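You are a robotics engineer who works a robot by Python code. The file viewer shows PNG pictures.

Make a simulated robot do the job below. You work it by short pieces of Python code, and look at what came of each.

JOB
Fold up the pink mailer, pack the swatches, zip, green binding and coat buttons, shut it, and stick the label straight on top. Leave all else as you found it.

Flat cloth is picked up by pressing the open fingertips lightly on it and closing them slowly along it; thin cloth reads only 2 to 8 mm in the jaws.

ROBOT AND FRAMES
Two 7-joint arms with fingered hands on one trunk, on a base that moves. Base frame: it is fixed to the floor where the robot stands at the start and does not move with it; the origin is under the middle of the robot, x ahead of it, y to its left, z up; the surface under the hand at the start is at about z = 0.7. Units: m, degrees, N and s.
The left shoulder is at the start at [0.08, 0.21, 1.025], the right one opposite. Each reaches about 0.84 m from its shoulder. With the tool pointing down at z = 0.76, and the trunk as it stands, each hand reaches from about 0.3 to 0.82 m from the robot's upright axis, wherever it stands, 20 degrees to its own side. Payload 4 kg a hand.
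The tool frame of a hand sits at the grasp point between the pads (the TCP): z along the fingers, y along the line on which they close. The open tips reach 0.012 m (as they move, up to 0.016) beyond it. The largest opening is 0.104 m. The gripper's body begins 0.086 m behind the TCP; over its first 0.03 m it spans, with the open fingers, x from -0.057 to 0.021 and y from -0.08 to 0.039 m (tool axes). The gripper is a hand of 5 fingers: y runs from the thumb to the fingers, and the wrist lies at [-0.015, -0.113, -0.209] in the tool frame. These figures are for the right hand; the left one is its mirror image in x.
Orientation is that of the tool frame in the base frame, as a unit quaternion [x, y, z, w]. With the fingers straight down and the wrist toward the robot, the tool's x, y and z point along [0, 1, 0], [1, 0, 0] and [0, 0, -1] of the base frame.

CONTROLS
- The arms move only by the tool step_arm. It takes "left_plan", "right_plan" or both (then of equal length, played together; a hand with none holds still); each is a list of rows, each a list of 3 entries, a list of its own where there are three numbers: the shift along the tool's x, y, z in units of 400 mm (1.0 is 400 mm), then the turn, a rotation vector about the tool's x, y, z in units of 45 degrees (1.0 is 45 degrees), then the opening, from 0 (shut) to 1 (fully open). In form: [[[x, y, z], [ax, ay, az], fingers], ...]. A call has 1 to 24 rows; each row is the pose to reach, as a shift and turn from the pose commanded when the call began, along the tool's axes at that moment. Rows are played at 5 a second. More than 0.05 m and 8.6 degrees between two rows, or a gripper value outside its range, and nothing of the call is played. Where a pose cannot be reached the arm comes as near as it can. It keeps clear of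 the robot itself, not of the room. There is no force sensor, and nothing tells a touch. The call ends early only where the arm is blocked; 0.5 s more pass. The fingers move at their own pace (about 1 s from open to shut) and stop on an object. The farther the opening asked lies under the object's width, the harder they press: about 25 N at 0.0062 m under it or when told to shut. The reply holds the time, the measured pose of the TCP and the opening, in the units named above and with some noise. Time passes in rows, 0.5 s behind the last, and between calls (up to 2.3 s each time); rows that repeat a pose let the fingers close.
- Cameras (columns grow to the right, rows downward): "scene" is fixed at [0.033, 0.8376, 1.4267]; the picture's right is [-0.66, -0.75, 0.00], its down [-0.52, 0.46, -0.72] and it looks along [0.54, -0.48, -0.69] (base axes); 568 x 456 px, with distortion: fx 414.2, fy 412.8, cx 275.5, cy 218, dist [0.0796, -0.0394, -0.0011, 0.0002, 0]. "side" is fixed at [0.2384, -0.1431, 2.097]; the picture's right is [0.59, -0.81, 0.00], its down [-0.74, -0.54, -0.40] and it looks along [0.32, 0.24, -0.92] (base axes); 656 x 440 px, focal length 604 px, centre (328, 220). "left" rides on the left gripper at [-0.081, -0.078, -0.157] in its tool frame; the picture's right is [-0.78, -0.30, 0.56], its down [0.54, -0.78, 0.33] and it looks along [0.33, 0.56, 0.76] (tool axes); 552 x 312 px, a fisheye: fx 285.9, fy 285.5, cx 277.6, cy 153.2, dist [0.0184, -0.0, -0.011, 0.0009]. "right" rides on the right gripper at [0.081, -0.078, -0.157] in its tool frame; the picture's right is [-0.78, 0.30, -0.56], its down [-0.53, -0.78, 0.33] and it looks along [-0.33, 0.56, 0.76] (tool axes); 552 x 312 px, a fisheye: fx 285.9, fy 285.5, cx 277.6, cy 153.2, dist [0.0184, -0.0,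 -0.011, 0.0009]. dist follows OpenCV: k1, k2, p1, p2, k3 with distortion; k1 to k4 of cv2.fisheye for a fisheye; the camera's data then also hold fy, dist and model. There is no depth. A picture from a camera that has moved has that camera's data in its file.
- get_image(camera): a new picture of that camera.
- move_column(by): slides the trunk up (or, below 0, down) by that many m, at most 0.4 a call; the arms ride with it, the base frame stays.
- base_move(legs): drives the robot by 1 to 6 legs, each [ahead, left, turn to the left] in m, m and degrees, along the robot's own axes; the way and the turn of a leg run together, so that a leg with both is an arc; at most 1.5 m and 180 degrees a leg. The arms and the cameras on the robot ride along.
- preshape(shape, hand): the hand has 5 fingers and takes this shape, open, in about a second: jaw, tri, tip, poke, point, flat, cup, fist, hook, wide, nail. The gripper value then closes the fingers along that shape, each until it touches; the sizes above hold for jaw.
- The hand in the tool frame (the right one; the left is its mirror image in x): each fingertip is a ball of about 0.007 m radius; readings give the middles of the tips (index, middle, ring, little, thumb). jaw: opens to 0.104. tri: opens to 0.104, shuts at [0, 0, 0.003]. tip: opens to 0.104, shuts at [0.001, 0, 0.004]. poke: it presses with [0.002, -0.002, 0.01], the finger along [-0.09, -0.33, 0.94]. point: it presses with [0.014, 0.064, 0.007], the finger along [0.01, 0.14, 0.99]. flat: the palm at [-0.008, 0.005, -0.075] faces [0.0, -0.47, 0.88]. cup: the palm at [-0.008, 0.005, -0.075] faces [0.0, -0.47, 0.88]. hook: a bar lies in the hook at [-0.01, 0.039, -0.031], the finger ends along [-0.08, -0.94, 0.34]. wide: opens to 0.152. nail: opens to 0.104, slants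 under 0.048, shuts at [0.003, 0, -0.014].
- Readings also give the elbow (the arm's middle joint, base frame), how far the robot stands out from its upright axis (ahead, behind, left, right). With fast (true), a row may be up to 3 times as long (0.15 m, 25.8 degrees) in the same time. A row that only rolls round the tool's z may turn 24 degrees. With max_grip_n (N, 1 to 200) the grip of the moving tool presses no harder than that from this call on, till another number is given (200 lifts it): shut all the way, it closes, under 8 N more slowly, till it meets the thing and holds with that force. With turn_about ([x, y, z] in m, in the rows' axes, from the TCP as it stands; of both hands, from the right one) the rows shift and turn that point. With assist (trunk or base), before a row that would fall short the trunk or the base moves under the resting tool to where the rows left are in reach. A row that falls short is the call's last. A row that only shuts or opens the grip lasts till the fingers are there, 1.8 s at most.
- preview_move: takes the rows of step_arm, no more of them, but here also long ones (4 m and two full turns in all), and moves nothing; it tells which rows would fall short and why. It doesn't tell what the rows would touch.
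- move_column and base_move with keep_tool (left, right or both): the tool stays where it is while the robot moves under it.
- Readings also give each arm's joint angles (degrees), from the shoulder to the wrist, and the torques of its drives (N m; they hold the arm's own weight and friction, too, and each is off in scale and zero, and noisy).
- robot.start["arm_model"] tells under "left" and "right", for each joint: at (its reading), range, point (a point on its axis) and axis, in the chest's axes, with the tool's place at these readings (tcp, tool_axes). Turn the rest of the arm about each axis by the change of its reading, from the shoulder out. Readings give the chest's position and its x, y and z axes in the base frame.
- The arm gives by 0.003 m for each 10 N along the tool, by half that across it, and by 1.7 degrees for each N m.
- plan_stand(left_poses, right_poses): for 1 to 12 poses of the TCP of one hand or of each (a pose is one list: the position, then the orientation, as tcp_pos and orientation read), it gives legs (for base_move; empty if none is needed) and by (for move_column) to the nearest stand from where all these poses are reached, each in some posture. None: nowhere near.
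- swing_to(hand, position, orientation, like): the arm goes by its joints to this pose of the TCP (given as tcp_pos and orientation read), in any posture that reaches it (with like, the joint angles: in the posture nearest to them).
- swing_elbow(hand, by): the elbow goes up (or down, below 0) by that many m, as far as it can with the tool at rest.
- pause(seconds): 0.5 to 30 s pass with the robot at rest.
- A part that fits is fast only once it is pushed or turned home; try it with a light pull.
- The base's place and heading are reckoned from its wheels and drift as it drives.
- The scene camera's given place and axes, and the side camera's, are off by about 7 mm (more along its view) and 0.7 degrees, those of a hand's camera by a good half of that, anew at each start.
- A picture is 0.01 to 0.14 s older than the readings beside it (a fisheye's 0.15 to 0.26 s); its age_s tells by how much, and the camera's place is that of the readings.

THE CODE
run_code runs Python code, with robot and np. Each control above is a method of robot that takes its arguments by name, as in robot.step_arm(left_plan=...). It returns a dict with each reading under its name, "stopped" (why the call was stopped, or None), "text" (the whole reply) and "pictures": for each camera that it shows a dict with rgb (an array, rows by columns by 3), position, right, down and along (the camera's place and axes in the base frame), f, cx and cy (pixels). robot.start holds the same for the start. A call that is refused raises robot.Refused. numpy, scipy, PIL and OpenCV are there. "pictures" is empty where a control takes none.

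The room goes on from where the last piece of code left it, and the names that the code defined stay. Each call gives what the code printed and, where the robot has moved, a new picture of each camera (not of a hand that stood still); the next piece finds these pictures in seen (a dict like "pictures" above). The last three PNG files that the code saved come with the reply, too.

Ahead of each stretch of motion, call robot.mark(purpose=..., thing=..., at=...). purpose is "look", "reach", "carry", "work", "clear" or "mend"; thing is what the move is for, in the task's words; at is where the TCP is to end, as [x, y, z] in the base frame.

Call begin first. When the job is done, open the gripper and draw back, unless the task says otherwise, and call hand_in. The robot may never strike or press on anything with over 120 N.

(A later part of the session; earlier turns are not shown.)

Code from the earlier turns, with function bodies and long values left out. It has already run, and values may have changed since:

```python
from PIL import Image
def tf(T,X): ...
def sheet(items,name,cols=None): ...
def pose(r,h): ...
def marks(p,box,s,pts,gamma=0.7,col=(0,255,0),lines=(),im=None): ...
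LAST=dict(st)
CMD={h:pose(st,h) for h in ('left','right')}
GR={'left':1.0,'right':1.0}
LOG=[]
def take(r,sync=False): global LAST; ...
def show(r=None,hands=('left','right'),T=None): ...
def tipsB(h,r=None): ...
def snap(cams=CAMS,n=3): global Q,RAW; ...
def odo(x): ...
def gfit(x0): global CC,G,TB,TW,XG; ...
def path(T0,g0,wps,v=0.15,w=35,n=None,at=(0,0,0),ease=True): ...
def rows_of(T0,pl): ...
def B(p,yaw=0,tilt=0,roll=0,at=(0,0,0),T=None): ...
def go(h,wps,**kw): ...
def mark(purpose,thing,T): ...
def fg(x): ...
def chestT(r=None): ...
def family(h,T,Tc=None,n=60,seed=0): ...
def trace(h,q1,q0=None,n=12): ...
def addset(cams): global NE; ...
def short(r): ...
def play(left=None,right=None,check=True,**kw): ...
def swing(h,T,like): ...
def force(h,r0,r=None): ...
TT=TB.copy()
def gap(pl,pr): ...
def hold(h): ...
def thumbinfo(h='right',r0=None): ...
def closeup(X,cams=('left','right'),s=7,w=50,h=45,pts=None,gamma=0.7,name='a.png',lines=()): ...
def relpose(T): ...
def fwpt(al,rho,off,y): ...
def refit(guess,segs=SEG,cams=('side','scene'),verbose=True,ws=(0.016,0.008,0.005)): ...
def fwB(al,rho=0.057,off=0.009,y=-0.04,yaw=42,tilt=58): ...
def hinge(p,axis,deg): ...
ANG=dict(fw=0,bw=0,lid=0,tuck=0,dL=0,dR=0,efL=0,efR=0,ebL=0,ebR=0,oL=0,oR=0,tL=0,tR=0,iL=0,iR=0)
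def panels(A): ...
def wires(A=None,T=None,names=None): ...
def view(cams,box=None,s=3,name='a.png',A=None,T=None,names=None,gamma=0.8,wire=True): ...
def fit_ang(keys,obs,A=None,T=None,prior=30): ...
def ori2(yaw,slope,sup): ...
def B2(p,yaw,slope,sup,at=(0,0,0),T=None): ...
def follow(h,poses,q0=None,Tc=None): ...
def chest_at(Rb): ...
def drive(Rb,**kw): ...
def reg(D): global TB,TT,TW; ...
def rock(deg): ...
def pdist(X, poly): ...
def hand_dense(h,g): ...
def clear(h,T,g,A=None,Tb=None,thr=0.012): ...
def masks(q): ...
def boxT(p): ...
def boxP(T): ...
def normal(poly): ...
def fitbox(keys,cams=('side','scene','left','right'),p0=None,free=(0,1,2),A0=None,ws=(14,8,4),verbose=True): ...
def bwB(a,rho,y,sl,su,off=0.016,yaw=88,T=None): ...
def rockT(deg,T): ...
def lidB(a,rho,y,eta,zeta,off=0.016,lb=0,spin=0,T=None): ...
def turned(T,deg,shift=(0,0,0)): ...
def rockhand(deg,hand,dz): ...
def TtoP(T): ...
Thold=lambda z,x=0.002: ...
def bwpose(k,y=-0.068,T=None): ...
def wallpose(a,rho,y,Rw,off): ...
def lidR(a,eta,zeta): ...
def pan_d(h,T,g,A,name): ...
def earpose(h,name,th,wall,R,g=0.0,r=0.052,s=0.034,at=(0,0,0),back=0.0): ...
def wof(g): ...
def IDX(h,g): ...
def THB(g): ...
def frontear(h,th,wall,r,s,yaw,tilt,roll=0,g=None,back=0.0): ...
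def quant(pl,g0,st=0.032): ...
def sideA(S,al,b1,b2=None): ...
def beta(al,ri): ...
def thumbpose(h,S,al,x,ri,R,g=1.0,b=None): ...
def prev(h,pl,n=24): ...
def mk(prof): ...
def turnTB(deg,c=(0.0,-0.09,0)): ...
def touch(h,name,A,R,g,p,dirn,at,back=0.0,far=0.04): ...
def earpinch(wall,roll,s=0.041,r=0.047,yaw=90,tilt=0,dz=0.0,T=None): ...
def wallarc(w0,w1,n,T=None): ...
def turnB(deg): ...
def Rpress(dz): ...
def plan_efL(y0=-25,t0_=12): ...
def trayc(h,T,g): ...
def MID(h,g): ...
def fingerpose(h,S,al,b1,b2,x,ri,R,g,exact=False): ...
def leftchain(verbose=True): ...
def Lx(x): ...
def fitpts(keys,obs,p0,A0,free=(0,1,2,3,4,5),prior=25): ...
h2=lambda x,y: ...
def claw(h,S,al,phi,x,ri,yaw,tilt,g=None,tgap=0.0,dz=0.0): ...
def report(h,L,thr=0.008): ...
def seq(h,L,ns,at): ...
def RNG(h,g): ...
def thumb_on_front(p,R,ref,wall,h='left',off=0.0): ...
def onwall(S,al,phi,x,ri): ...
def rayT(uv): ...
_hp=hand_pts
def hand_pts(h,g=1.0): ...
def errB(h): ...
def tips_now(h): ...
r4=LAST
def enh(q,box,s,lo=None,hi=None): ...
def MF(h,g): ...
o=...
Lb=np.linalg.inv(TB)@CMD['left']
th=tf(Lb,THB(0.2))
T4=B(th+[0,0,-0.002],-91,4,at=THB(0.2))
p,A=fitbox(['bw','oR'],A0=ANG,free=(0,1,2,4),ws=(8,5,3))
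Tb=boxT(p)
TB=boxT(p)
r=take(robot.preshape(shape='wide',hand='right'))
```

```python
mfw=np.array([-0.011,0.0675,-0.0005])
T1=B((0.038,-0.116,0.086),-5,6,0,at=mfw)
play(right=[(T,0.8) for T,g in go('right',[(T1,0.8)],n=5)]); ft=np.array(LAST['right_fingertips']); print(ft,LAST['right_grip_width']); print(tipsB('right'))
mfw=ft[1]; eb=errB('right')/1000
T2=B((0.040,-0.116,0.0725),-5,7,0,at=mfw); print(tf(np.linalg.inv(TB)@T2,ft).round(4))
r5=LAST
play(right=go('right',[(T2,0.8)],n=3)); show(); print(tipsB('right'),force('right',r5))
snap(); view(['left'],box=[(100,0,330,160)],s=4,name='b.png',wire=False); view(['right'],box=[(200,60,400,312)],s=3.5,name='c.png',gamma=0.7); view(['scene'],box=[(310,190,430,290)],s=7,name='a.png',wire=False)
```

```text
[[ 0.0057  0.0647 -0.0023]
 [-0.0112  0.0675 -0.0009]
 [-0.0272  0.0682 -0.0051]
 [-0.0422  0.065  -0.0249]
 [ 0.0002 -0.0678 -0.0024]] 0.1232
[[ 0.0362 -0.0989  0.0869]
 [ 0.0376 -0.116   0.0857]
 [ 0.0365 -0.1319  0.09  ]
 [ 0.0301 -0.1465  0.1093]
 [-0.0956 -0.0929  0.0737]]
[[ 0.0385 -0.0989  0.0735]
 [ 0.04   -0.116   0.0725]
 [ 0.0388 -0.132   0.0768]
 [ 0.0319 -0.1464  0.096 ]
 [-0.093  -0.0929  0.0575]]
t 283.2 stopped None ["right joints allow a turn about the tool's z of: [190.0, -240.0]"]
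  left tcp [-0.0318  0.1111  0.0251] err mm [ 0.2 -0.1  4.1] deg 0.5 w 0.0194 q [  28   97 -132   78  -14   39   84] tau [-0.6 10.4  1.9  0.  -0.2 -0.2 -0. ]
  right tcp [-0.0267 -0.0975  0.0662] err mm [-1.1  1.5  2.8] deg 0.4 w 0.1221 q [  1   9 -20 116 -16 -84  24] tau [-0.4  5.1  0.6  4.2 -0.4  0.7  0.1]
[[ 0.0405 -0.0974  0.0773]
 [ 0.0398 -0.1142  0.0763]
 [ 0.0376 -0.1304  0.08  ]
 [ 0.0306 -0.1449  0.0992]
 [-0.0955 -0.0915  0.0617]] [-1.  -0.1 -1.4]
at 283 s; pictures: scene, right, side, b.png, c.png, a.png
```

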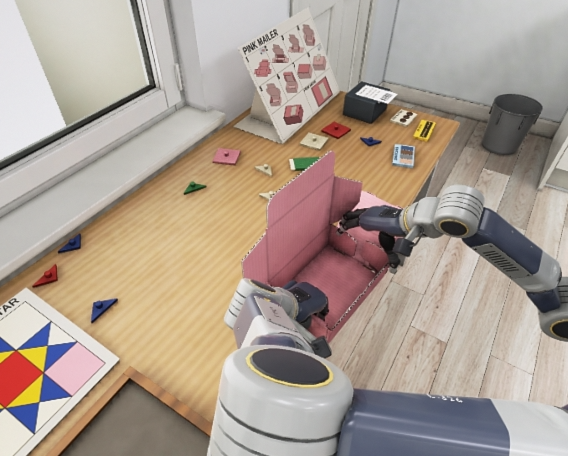

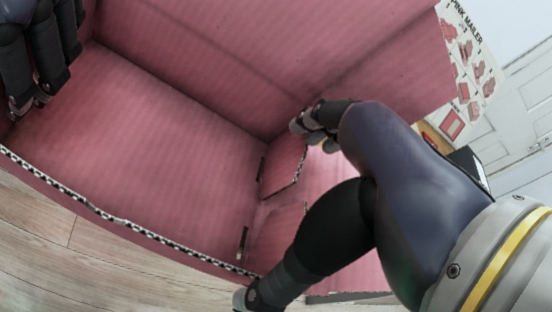

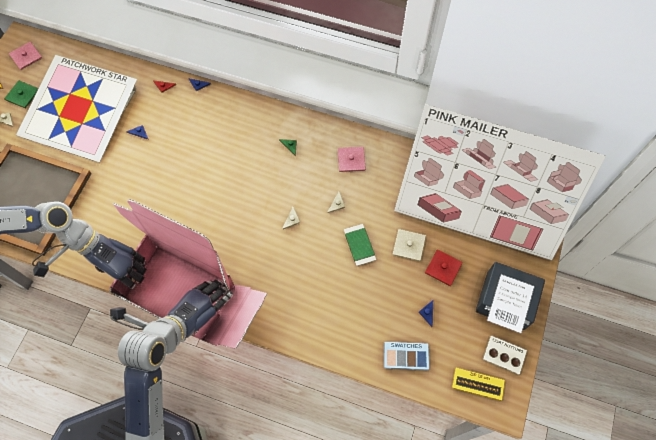

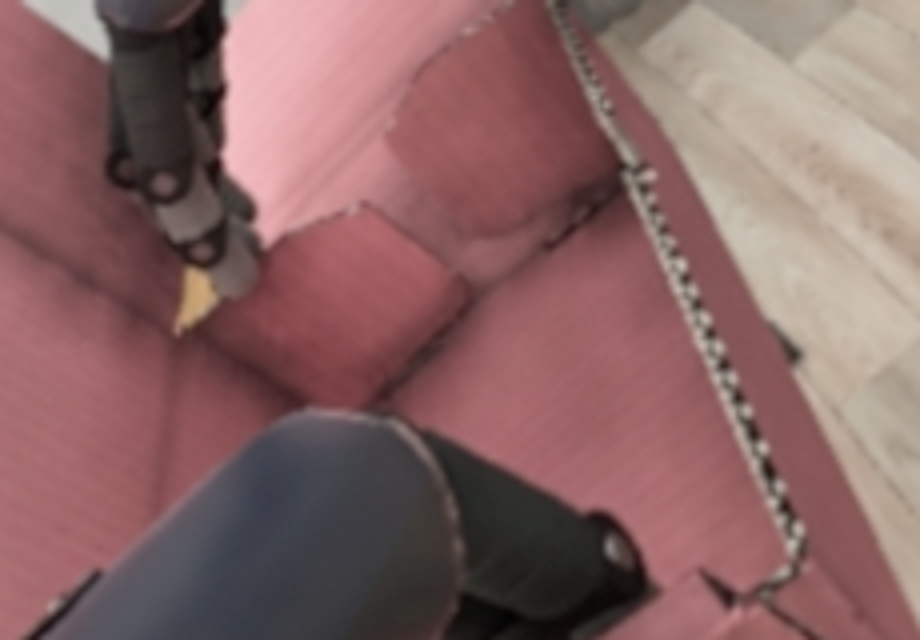

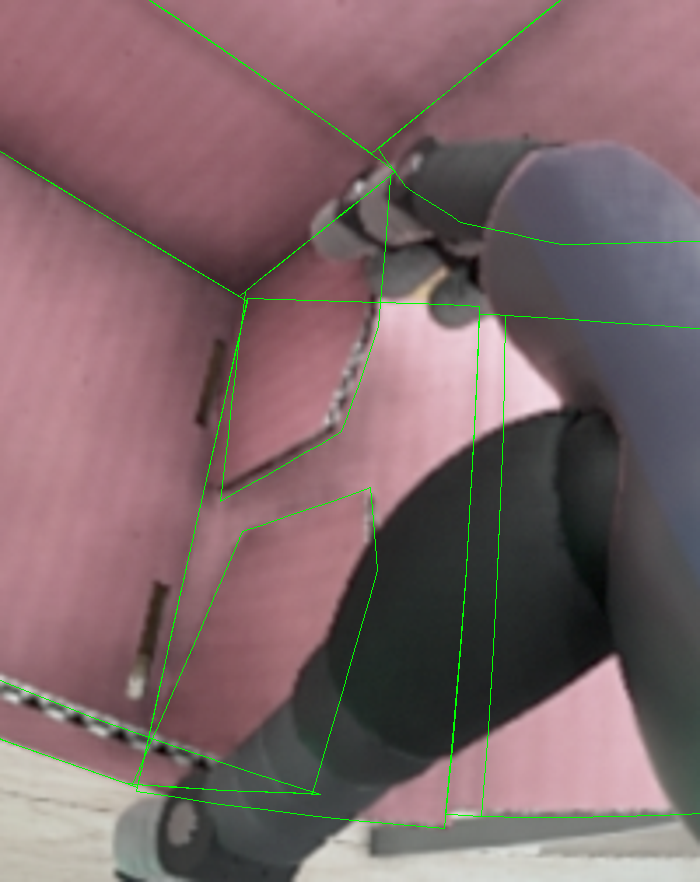

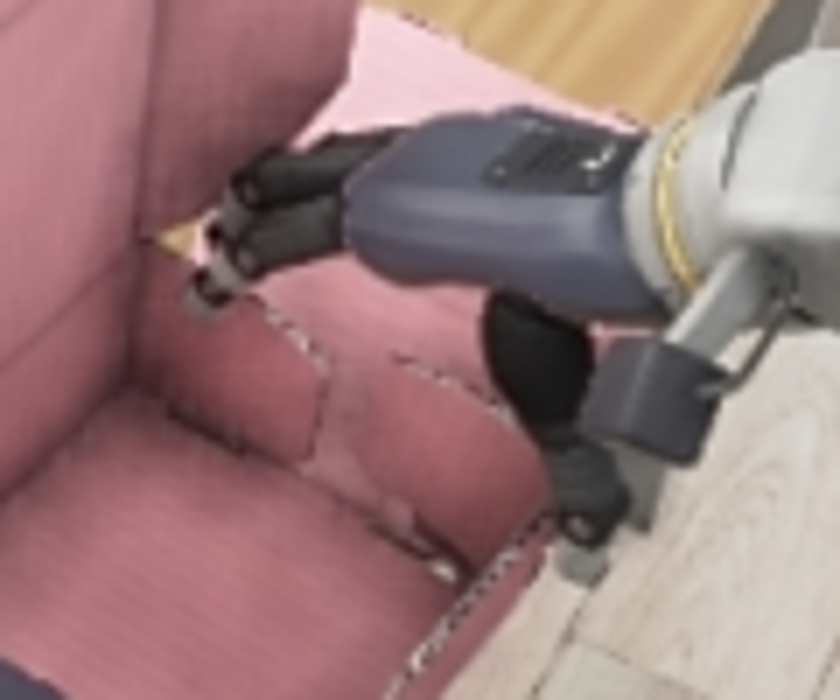

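```python
import inspect
snap()
sheet([enh(Q['left'],(0,0,552,312),2)],'l.png'); sheet([enh(Q['right'],(0,0,552,312),2)],'r.png')
sheet([Image.fromarray(Q['side']['rgb'].astype(np.uint8)).resize((1148,770),Image.BICUBIC),Image.fromarray(Q['scene']['rgb'].astype(np.uint8)).resize((795,638),Image.BICUBIC)],'s.png')
```

```text
at 283 s; pictures: l.png, r.png, s.png
```

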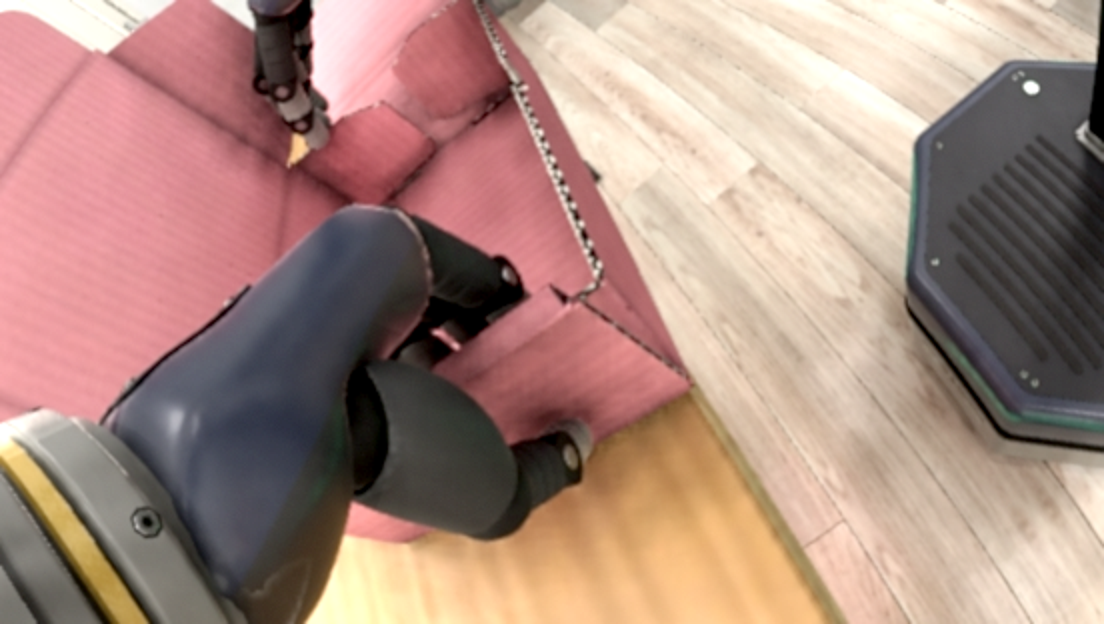

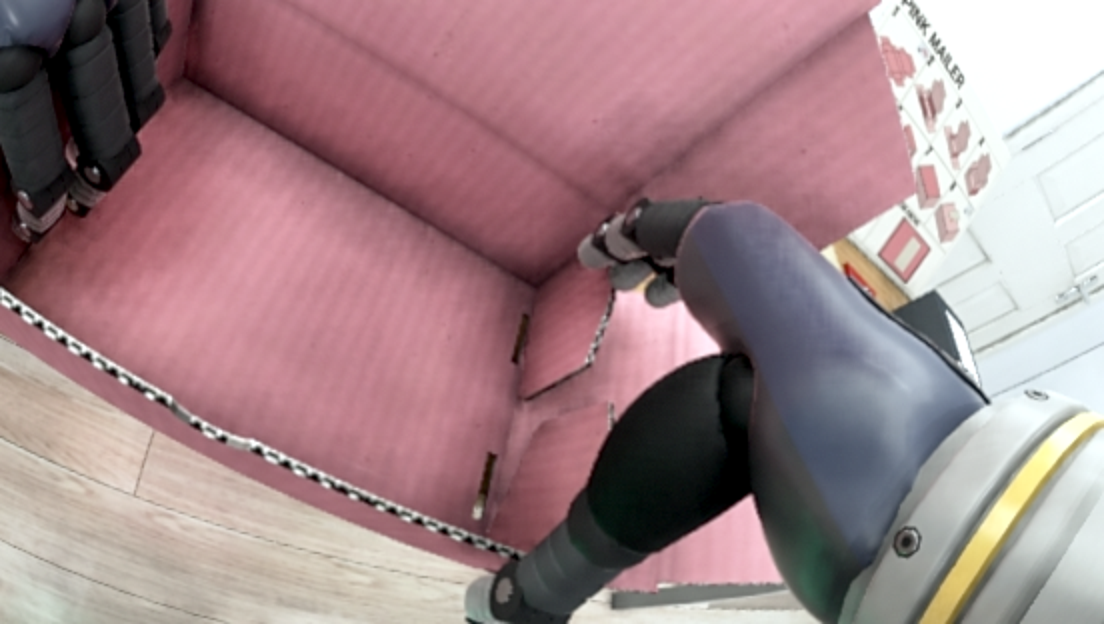

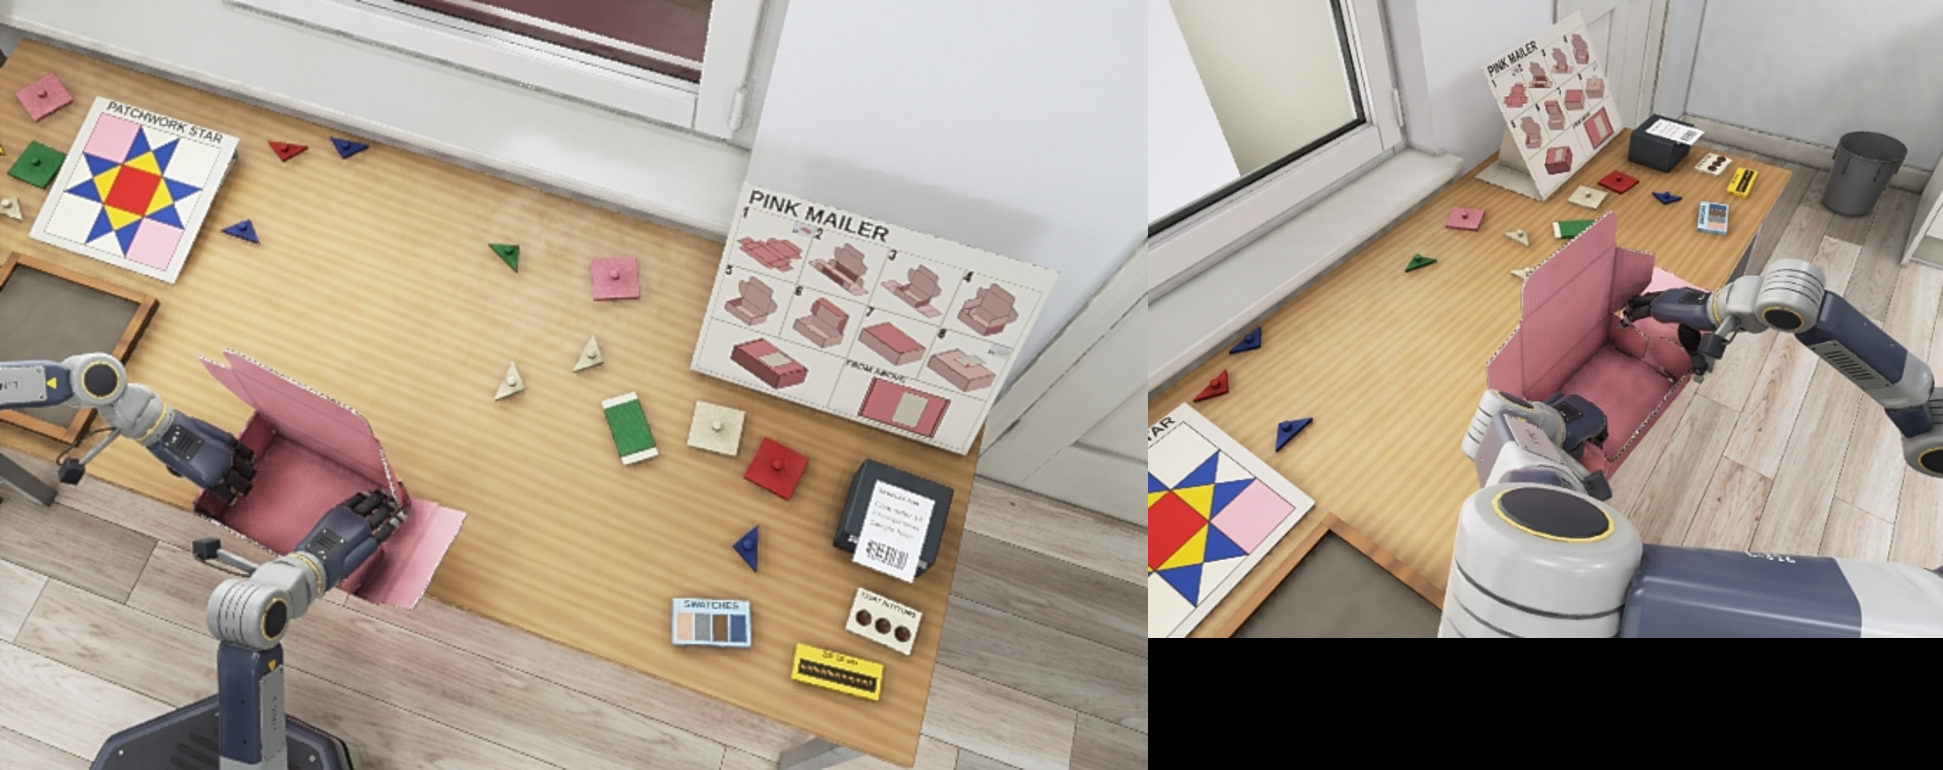

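```python
print(mfw, tipsB('right').round(4), tipsB('left').round(4), errB('left').round(1), errB('right').round(1))
for phi in (150,155,160):
    T,g,A=claw('left','L',90,phi,-0.03,0.054,-90,0)
    print(phi,round(g,3),tf(np.linalg.inv(TB)@T,[0,0,0]).round(4)); report('left',[(T,g,A)])
print((np.linalg.inv(TB)@CMD['left']).round(3))
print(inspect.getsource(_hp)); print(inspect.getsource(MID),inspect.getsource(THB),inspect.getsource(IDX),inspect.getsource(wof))
for g in (0.8,0.768,0.735,0.70):
    t=robot.preview_move(right_plan=[[[0,0,0],[0,0,0],g]])['text']; print(g,[l for l in t.split('\n') if 'fingertips at the last' in l])
```

```text
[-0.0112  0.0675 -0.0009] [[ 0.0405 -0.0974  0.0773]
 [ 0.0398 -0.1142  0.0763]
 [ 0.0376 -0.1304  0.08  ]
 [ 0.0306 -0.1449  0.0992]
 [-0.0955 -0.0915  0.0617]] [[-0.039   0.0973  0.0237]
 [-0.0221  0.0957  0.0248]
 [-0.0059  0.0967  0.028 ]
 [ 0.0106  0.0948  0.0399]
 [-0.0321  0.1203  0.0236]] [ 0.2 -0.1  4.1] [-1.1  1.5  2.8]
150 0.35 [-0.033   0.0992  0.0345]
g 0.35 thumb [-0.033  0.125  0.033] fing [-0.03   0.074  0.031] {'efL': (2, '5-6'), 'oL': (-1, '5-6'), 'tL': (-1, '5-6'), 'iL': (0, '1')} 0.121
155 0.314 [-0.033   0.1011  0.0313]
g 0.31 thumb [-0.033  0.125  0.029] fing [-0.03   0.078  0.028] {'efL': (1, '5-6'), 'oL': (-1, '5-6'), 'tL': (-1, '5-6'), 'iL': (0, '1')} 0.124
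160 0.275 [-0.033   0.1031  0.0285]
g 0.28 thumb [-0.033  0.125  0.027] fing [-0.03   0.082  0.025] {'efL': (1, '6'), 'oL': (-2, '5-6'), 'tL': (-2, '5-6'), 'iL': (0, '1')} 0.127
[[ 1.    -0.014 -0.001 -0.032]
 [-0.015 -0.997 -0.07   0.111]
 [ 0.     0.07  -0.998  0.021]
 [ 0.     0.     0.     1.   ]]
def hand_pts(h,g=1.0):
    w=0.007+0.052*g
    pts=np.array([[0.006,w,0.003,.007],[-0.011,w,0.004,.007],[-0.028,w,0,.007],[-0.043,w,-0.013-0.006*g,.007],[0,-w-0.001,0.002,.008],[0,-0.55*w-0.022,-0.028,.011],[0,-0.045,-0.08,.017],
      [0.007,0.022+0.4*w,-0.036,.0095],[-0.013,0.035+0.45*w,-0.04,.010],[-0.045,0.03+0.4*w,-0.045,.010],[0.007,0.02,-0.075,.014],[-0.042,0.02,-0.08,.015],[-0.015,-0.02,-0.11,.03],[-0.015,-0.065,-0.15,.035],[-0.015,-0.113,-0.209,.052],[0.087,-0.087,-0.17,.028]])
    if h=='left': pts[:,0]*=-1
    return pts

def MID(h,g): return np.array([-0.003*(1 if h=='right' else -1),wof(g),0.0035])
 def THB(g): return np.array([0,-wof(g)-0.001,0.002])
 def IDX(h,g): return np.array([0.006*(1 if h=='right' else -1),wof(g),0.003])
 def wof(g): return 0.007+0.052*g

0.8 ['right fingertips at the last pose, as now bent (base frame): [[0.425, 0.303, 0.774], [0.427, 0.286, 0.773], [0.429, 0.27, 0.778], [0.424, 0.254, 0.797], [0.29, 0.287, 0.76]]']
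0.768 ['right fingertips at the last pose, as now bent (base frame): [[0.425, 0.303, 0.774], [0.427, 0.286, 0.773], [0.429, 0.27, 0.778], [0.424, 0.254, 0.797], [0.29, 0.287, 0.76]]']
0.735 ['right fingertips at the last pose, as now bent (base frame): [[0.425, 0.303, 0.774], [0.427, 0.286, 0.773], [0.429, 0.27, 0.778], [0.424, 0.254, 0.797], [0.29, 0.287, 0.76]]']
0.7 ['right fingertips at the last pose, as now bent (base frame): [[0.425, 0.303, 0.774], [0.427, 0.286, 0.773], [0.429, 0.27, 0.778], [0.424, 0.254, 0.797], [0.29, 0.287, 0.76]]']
at 283 s; pictures: scene, side
```

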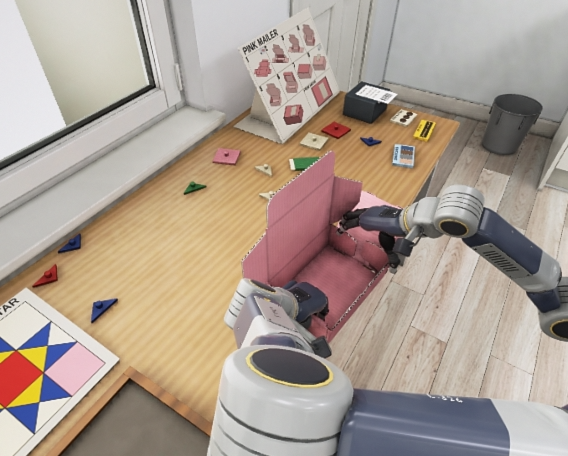

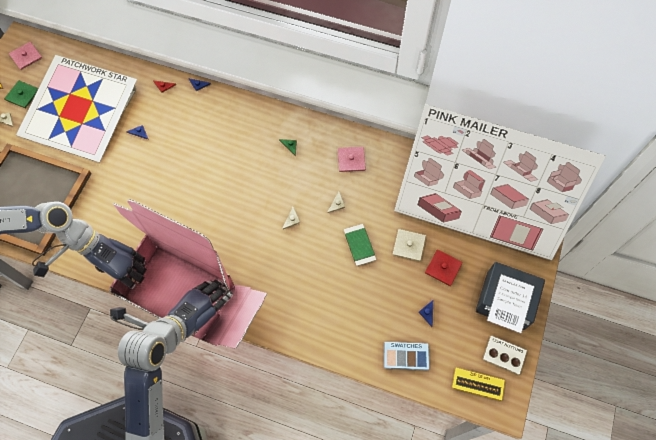

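```python
print(LAST['text'])
for r in LOG[-8:]:
    print(r['t'],r['left_grip_width'],np.array(r['left_fingertips'])[[0,1,2,4]].round(4).tolist())
print([k for k in LAST.keys()])
```

```text
t: 283.2
left_tcp_pos: [0.3199, 0.4987, 0.7258]
left_orientation: [0.997, 0.072, 0.007, 0.036]
left_grip_width: 0.0194
left_shape: jaw
left_fingertips: [[-0.007, 0.0138, 0.0023], [0.0099, 0.0152, 0.0015], [0.0261, 0.0142, -0.0017], [0.0427, 0.0167, -0.0133], [-0.0004, -0.0093, 0.0008]]
left_joint angles: [28.1, 96.7, -131.9, 78.0, -14.0, 38.9, 83.8]
left_joint torques: [-0.58, 10.36, 1.94, 0.04, -0.25, -0.22, -0.03]
left_elbow: [0.1215, 0.7557, 1.1181]
right_tcp_pos: [0.3577, 0.2935, 0.7669]
right_orientation: [0.68, 0.73, 0.047, 0.044]
right_grip_width: 0.1221
right_shape: wide
right_fingertips: [[0.0059, 0.0679, -0.0024], [-0.0109, 0.0685, -0.0013], [-0.0272, 0.0682, -0.0051], [-0.0422, 0.065, -0.0249], [0.0, -0.069, -0.0044]]
right_joint angles: [1.4, 8.6, -20.4, 116.5, -16.5, -84.5, 23.8]
right_joint torques: [-0.36, 5.09, 0.58, 4.15, -0.42, 0.7, 0.06]
right_elbow: [0.0252, 0.137, 0.7715]
right joints allow a turn about the tool's z of: [190.0, -240.0]
trunk travel left (down, up): [-0.448, 0.392]
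robot x, y, heading: [-0.1301, 0.3247, 12.5]
stands out: [0.547, 0.27, 0.44, 0.278]
chest position: [-0.1265, 0.3265, 1.0716]
chest axes: [[0.9762, 0.2169, -0.0011], [-0.2169, 0.9762, -0.0004], [0.001, 0.0006, 1.0]]
265.6 0.0709 [[-0.0062, 0.0419, 0.0051], [0.0108, 0.0429, 0.0034], [0.0276, 0.0563, 0.0005], [-0.0004, -0.0371, 0.0036]]
271.2 0.0294 [[-0.0048, 0.0218, 0.0021], [0.0115, 0.0219, 0.0029], [0.0269, 0.031, -0.0004], [0.0002, -0.01, 0.0001]]
272.6 0.0249 [[-0.006, 0.0201, 0.004], [0.0103, 0.0206, 0.0029], [0.0266, 0.0213, -0.0004], [0.0002, -0.01, 0.0001]]
278.5 0.0204 [[-0.0068, 0.0161, 0.0035], [0.0102, 0.0173, 0.0027], [0.0264, 0.0154, -0.0009], [-0.0008, -0.0102, 0.0014]]
279.5 0.0196 [[-0.0071, 0.0155, 0.0029], [0.0099, 0.0152, 0.0015], [0.027, 0.0146, -0.0024], [-0.0004, -0.0093, 0.0008]]
280.4 0.0196 [[-0.0071, 0.0155, 0.0029], [0.0099, 0.0152, 0.0015], [0.027, 0.0146, -0.0024], [-0.0004, -0.0093, 0.0008]]
282.1 0.0192 [[-0.007, 0.0138, 0.0023], [0.0099, 0.0152, 0.0015], [0.0261, 0.0142, -0.0017], [-0.0004, -0.0093, 0.0008]]
283.2 0.0194 [[-0.007, 0.0138, 0.0023], [0.0099, 0.0152, 0.0015], [0.0261, 0.0142, -0.0017], [-0.0004, -0.0093, 0.0008]]
['stopped', 'text', 't', 'left_tcp_pos', 'left_orientation', 'left_grip_width', 'left_shape', 'left_fingertips', 'left_joint angles', 'left_joint torques', 'left_elbow', 'right_tcp_pos', 'right_orientation', 'right_grip_width', 'right_shape', 'right_fingertips', 'right_joint angles', 'right_joint torques', 'right_elbow', "right joints allow a turn about the tool's z of", 'trunk travel left (down, up)', 'robot x, y, heading', 'stands out', 'chest position', 'chest axes', 'pictures']
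at 283 s; pictures: none, as the robot has not moved
```

```python
snap(n=5)
A1=dict(ANG); A2=dict(ANG); A2.update(oL=90,tL=45,iL=130)
nm=['iL','tL','oL','floor','fw','bw']
out=[]
for A in (None,A1,A2):
    out.append(marks(Q['right'],(0,0,130,170),5,[],0.6,lines=wires(A,None,nm) if A else []))
sheet(out,'a.png')
out=[]
for A in (None,A1,A2):
    out.append(marks(Q['left'],(200,110,360,240),4,[],0.6,lines=wires(A,None,nm) if A else []))
sheet(out,'b.png')
out=[]
for A in (None,A1,A2):
    out.append(marks(Q['side'],(100,225,190,315),7,[],0.6,lines=wires(A,None,nm) if A else []))
sheet(out,'c.png')
```

```text
at 283 s; pictures: a.png, b.png, c.png
```

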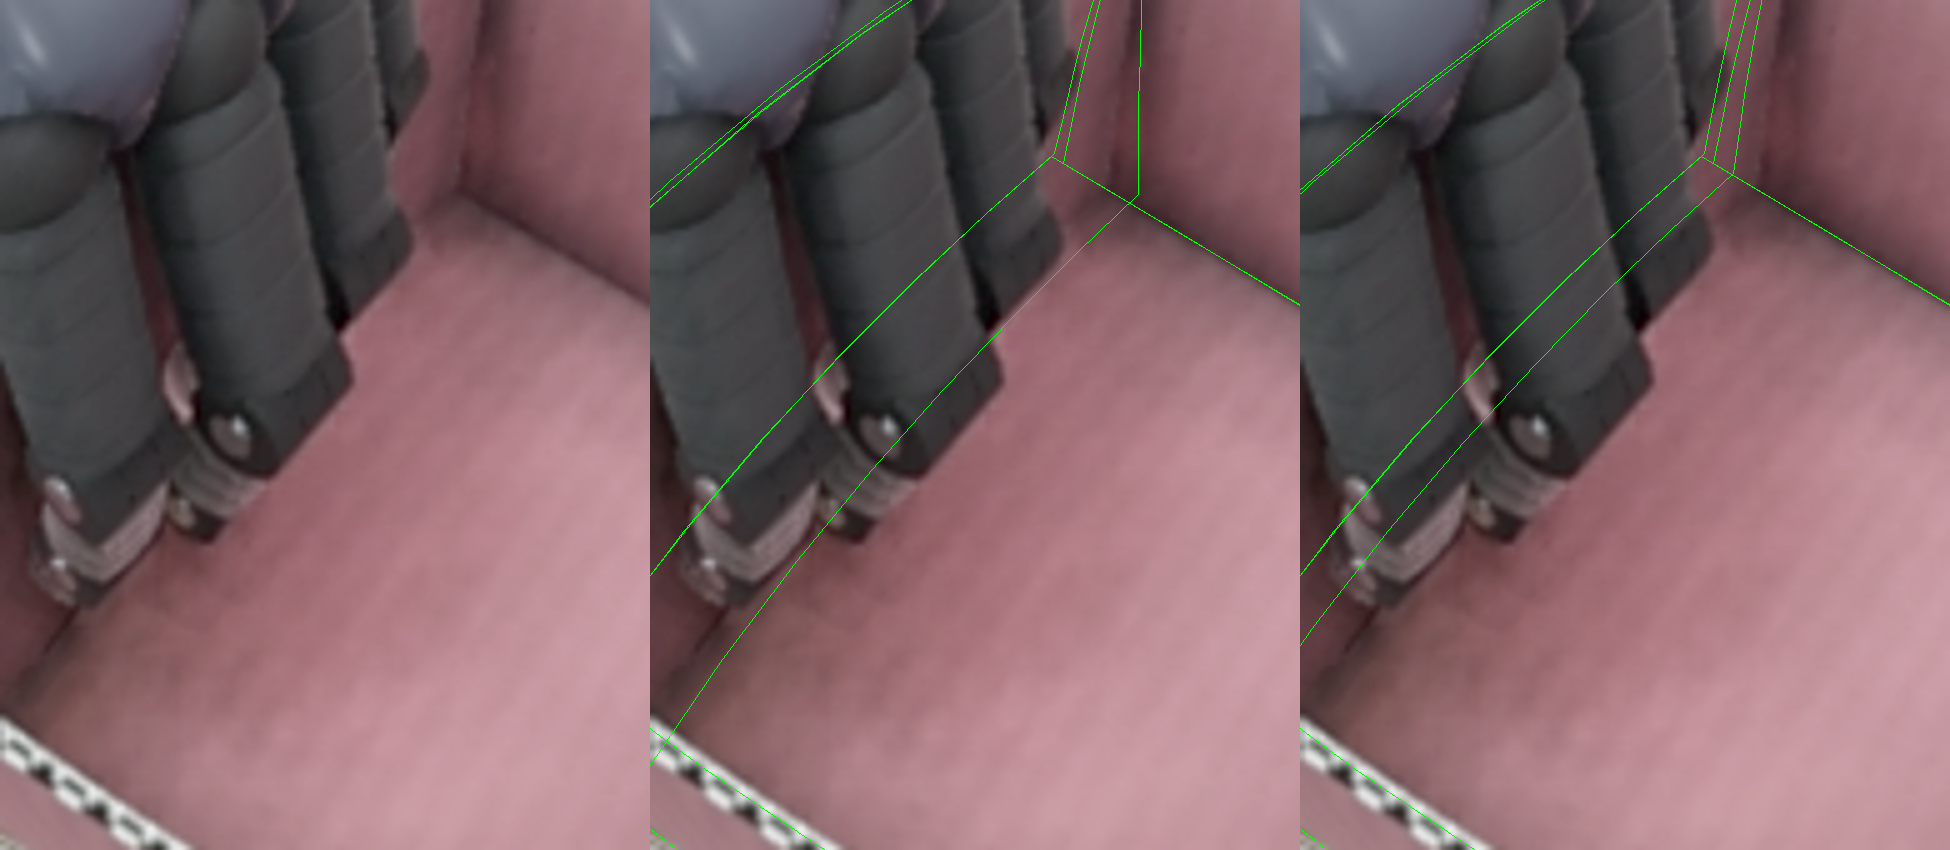

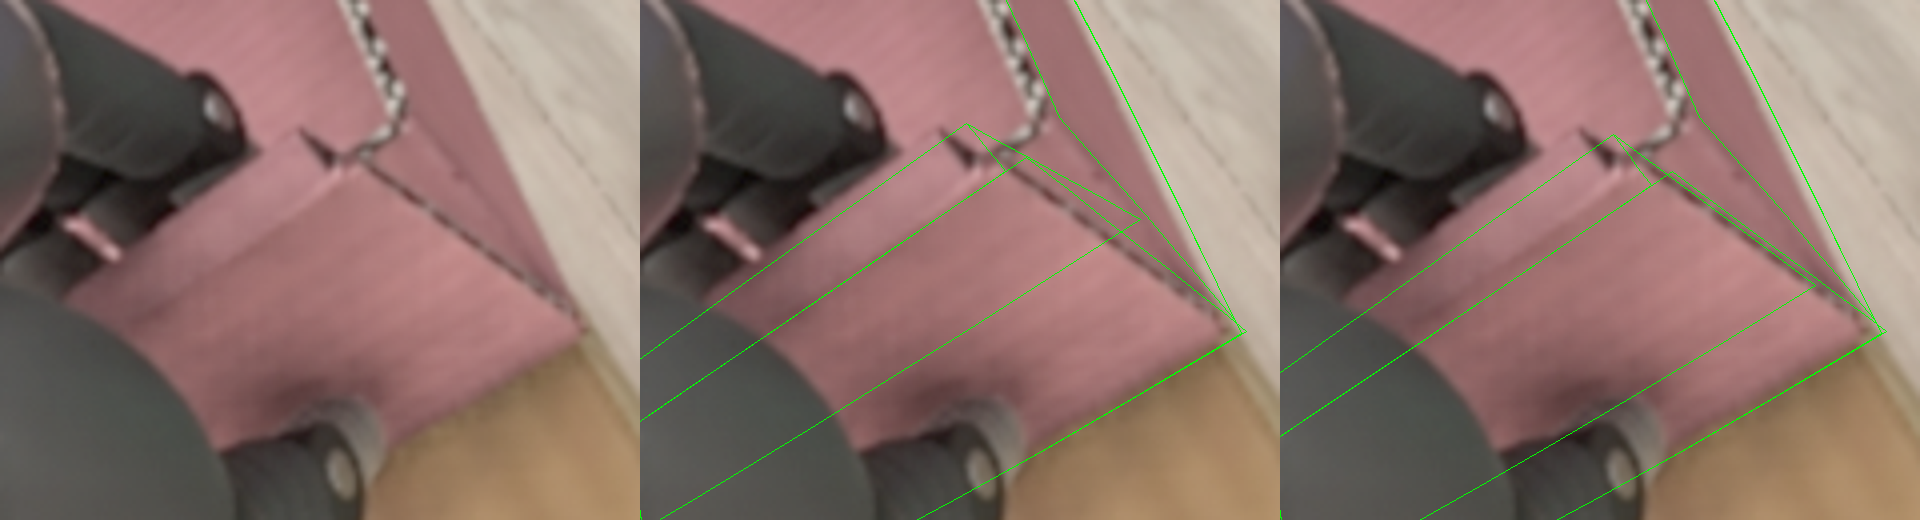

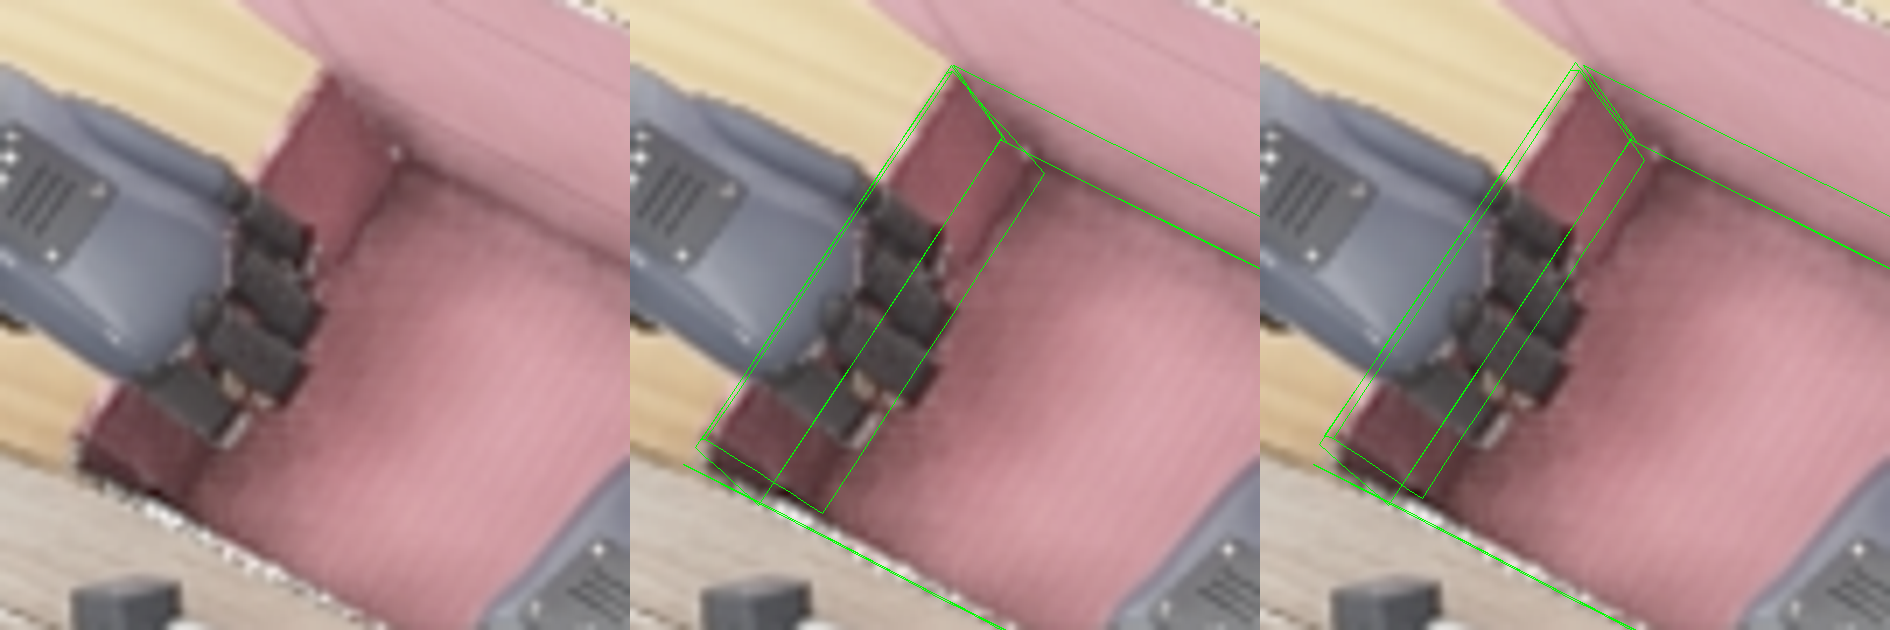

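```python
r0=LAST
TL=lambda y,z,tilt=4,x=-0.032: B((x,y,z),-91,tilt)
Tr1=B((0.040,-0.116,0.0705),-5,7,0,at=mfw)
def wide_at(g,z=0.0705,x=0.040):
    m=mfw.copy(); m[1]=0.0675-(0.8-g)*0.076; return B((x,-0.116,z),-5,7,0,at=m)
Lp=[(CMD['left'],0.0),(TL(0.1085,0.023),0.15),(TL(0.105,0.025),0.19),(TL(0.102,0.027),0.23),(TL(0.0995,0.028),0.27),(TL(0.0975,0.029),0.305)]
Rp=[(Tr1,0.8)]*5+[(wide_at(0.768),0.768),(wide_at(0.768),0.768),(wide_at(0.735),0.735),(wide_at(0.735),0.735)]
mark('work','pink mailer',Rp[-1][0])
r=play(Lp,Rp); show(); print(tipsB('left').round(4)); print(tipsB('right').round(4))
snap()
sheet([enh(Q['left'],(120,0,400,240),4),enh(Q['right'],(0,0,200,200),4)],'a.png')
```

```text
t 286.3 stopped None ["left joints allow a turn about the tool's z of: [350.0, -220.0]", "right joints allow a turn about the tool's z of: [190.0, -240.0]"]
  left tcp [-0.0331  0.0973  0.0283] err mm [-1.1 -0.2 -0.7] deg 0.2 w 0.0261 q [  26   98 -132   79  -14   38   86] tau [ 0.1 14.   4.9  0.   0.5  0.1  0. ]
  right tcp [-0.0203 -0.0995  0.0629] err mm [ 0.5 -0.1  0.9] deg 0.2 w 0.1122 q [  2   9 -20 116 -16 -84  24] tau [-0.2  6.1  0.6  4.9 -0.4  0.9  0. ]
[[-0.0393  0.0753  0.0258]
 [-0.0226  0.0775  0.0272]
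 [-0.0056  0.0802  0.0299]
 [ 0.0096  0.0783  0.041 ]
 [-0.0323  0.1168  0.0244]]
[[ 0.042  -0.0985  0.0699]
 [ 0.0412 -0.1156  0.0689]
 [ 0.0402 -0.1319  0.0728]
 [ 0.0334 -0.1473  0.0918]
 [-0.0826 -0.0942  0.0559]]
at 286 s; pictures: scene, right, left, side, a.png
```

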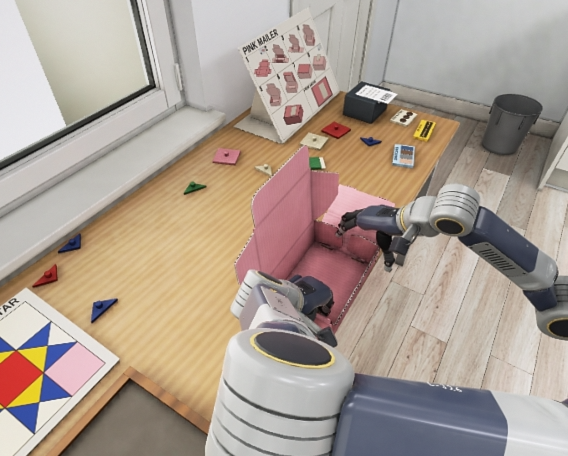

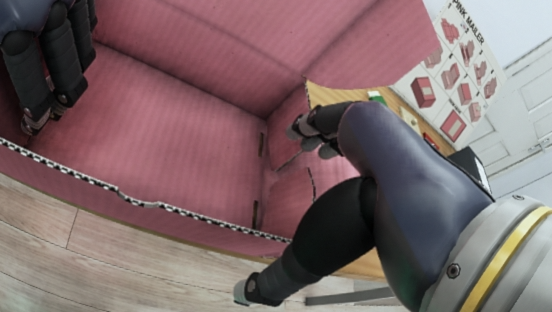

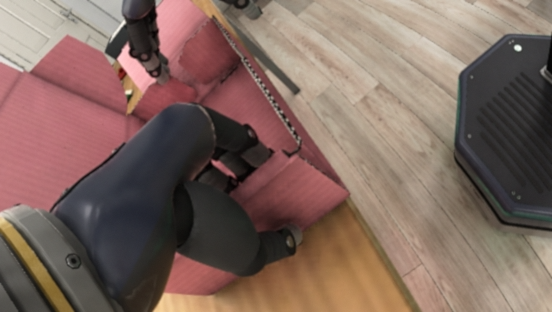

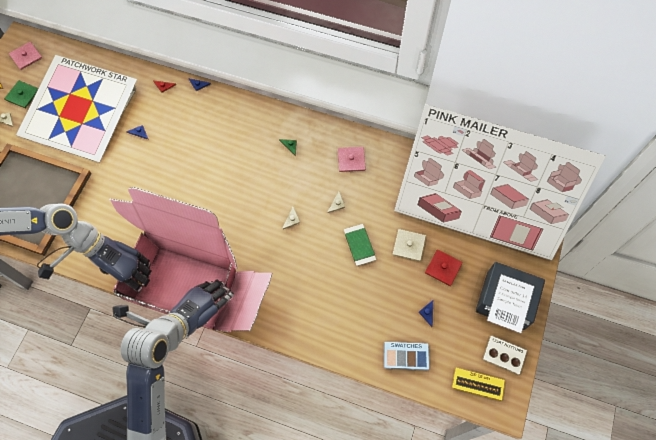

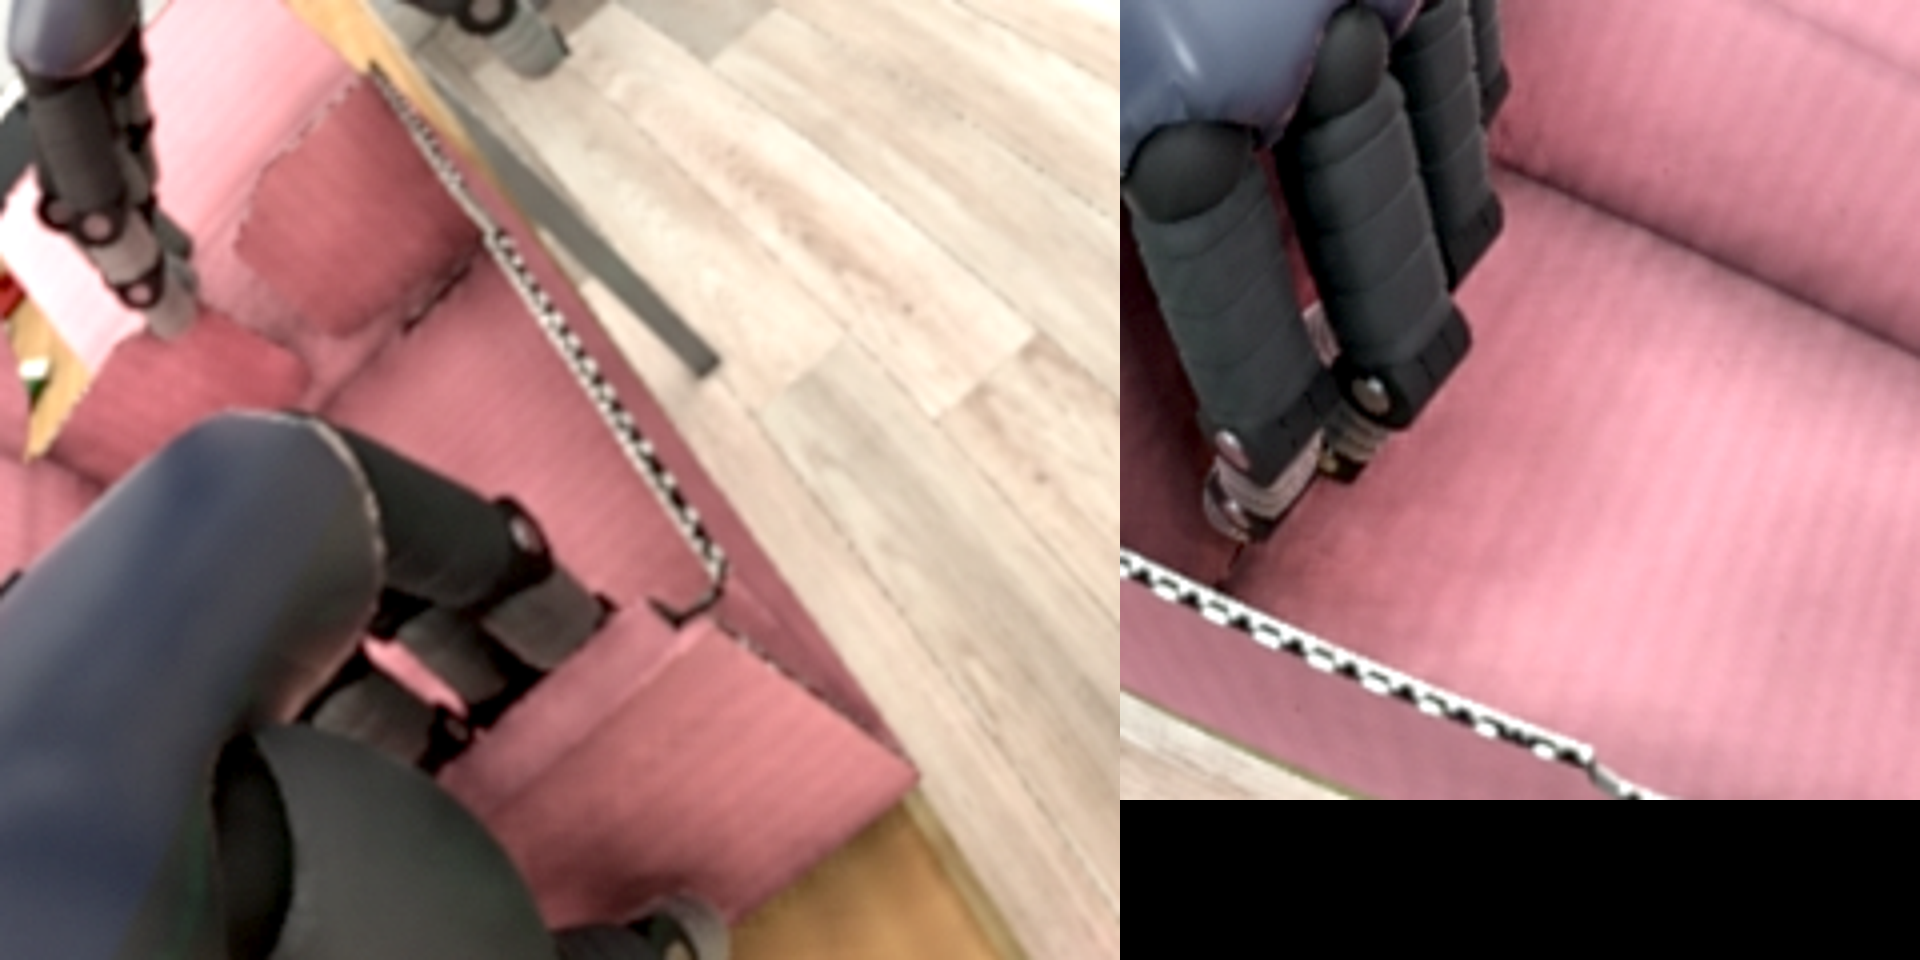

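```python
snap(n=5)
p0=np.array(boxP(TB)); print(p0.round(4)); p0[2]+=11; p0[0]+=0.02
A0=dict(ANG); A0.update(bw=80)
p,A=fitbox(['bw','lid','fw','oR','dR','dL'],p0=p0,A0=A0,ws=(20,14,8,4))
view(['side','scene'],box=[(90,170,290,350),(220,130,420,350)],s=4,A=A,T=boxT(p),name='a.png')
view(['left'],box=[(0,0,450,312)],s=3,A=A,T=boxT(p),name='b.png')
view(['right'],box=[(0,0,450,312)],s=3,A=A,T=boxT(p),name='c.png')
```

```text
[-0.1276 -0.0502 -7.1685  0.      0.      0.    ]
pose [-0.1133 -0.0552  1.4013  0.      0.      0.    ] {'bw': (83.1, 13), 'lid': (0.8, 17), 'fw': (81.2, 0), 'oR': (45.2, 13), 'dR': (47.3, 50), 'dL': (-1.9, 37)} n {'side': 165, 'scene': 89, 'left': 117, 'right': 39} med 0.55
at 286 s; pictures: a.png, b.png, c.png
```

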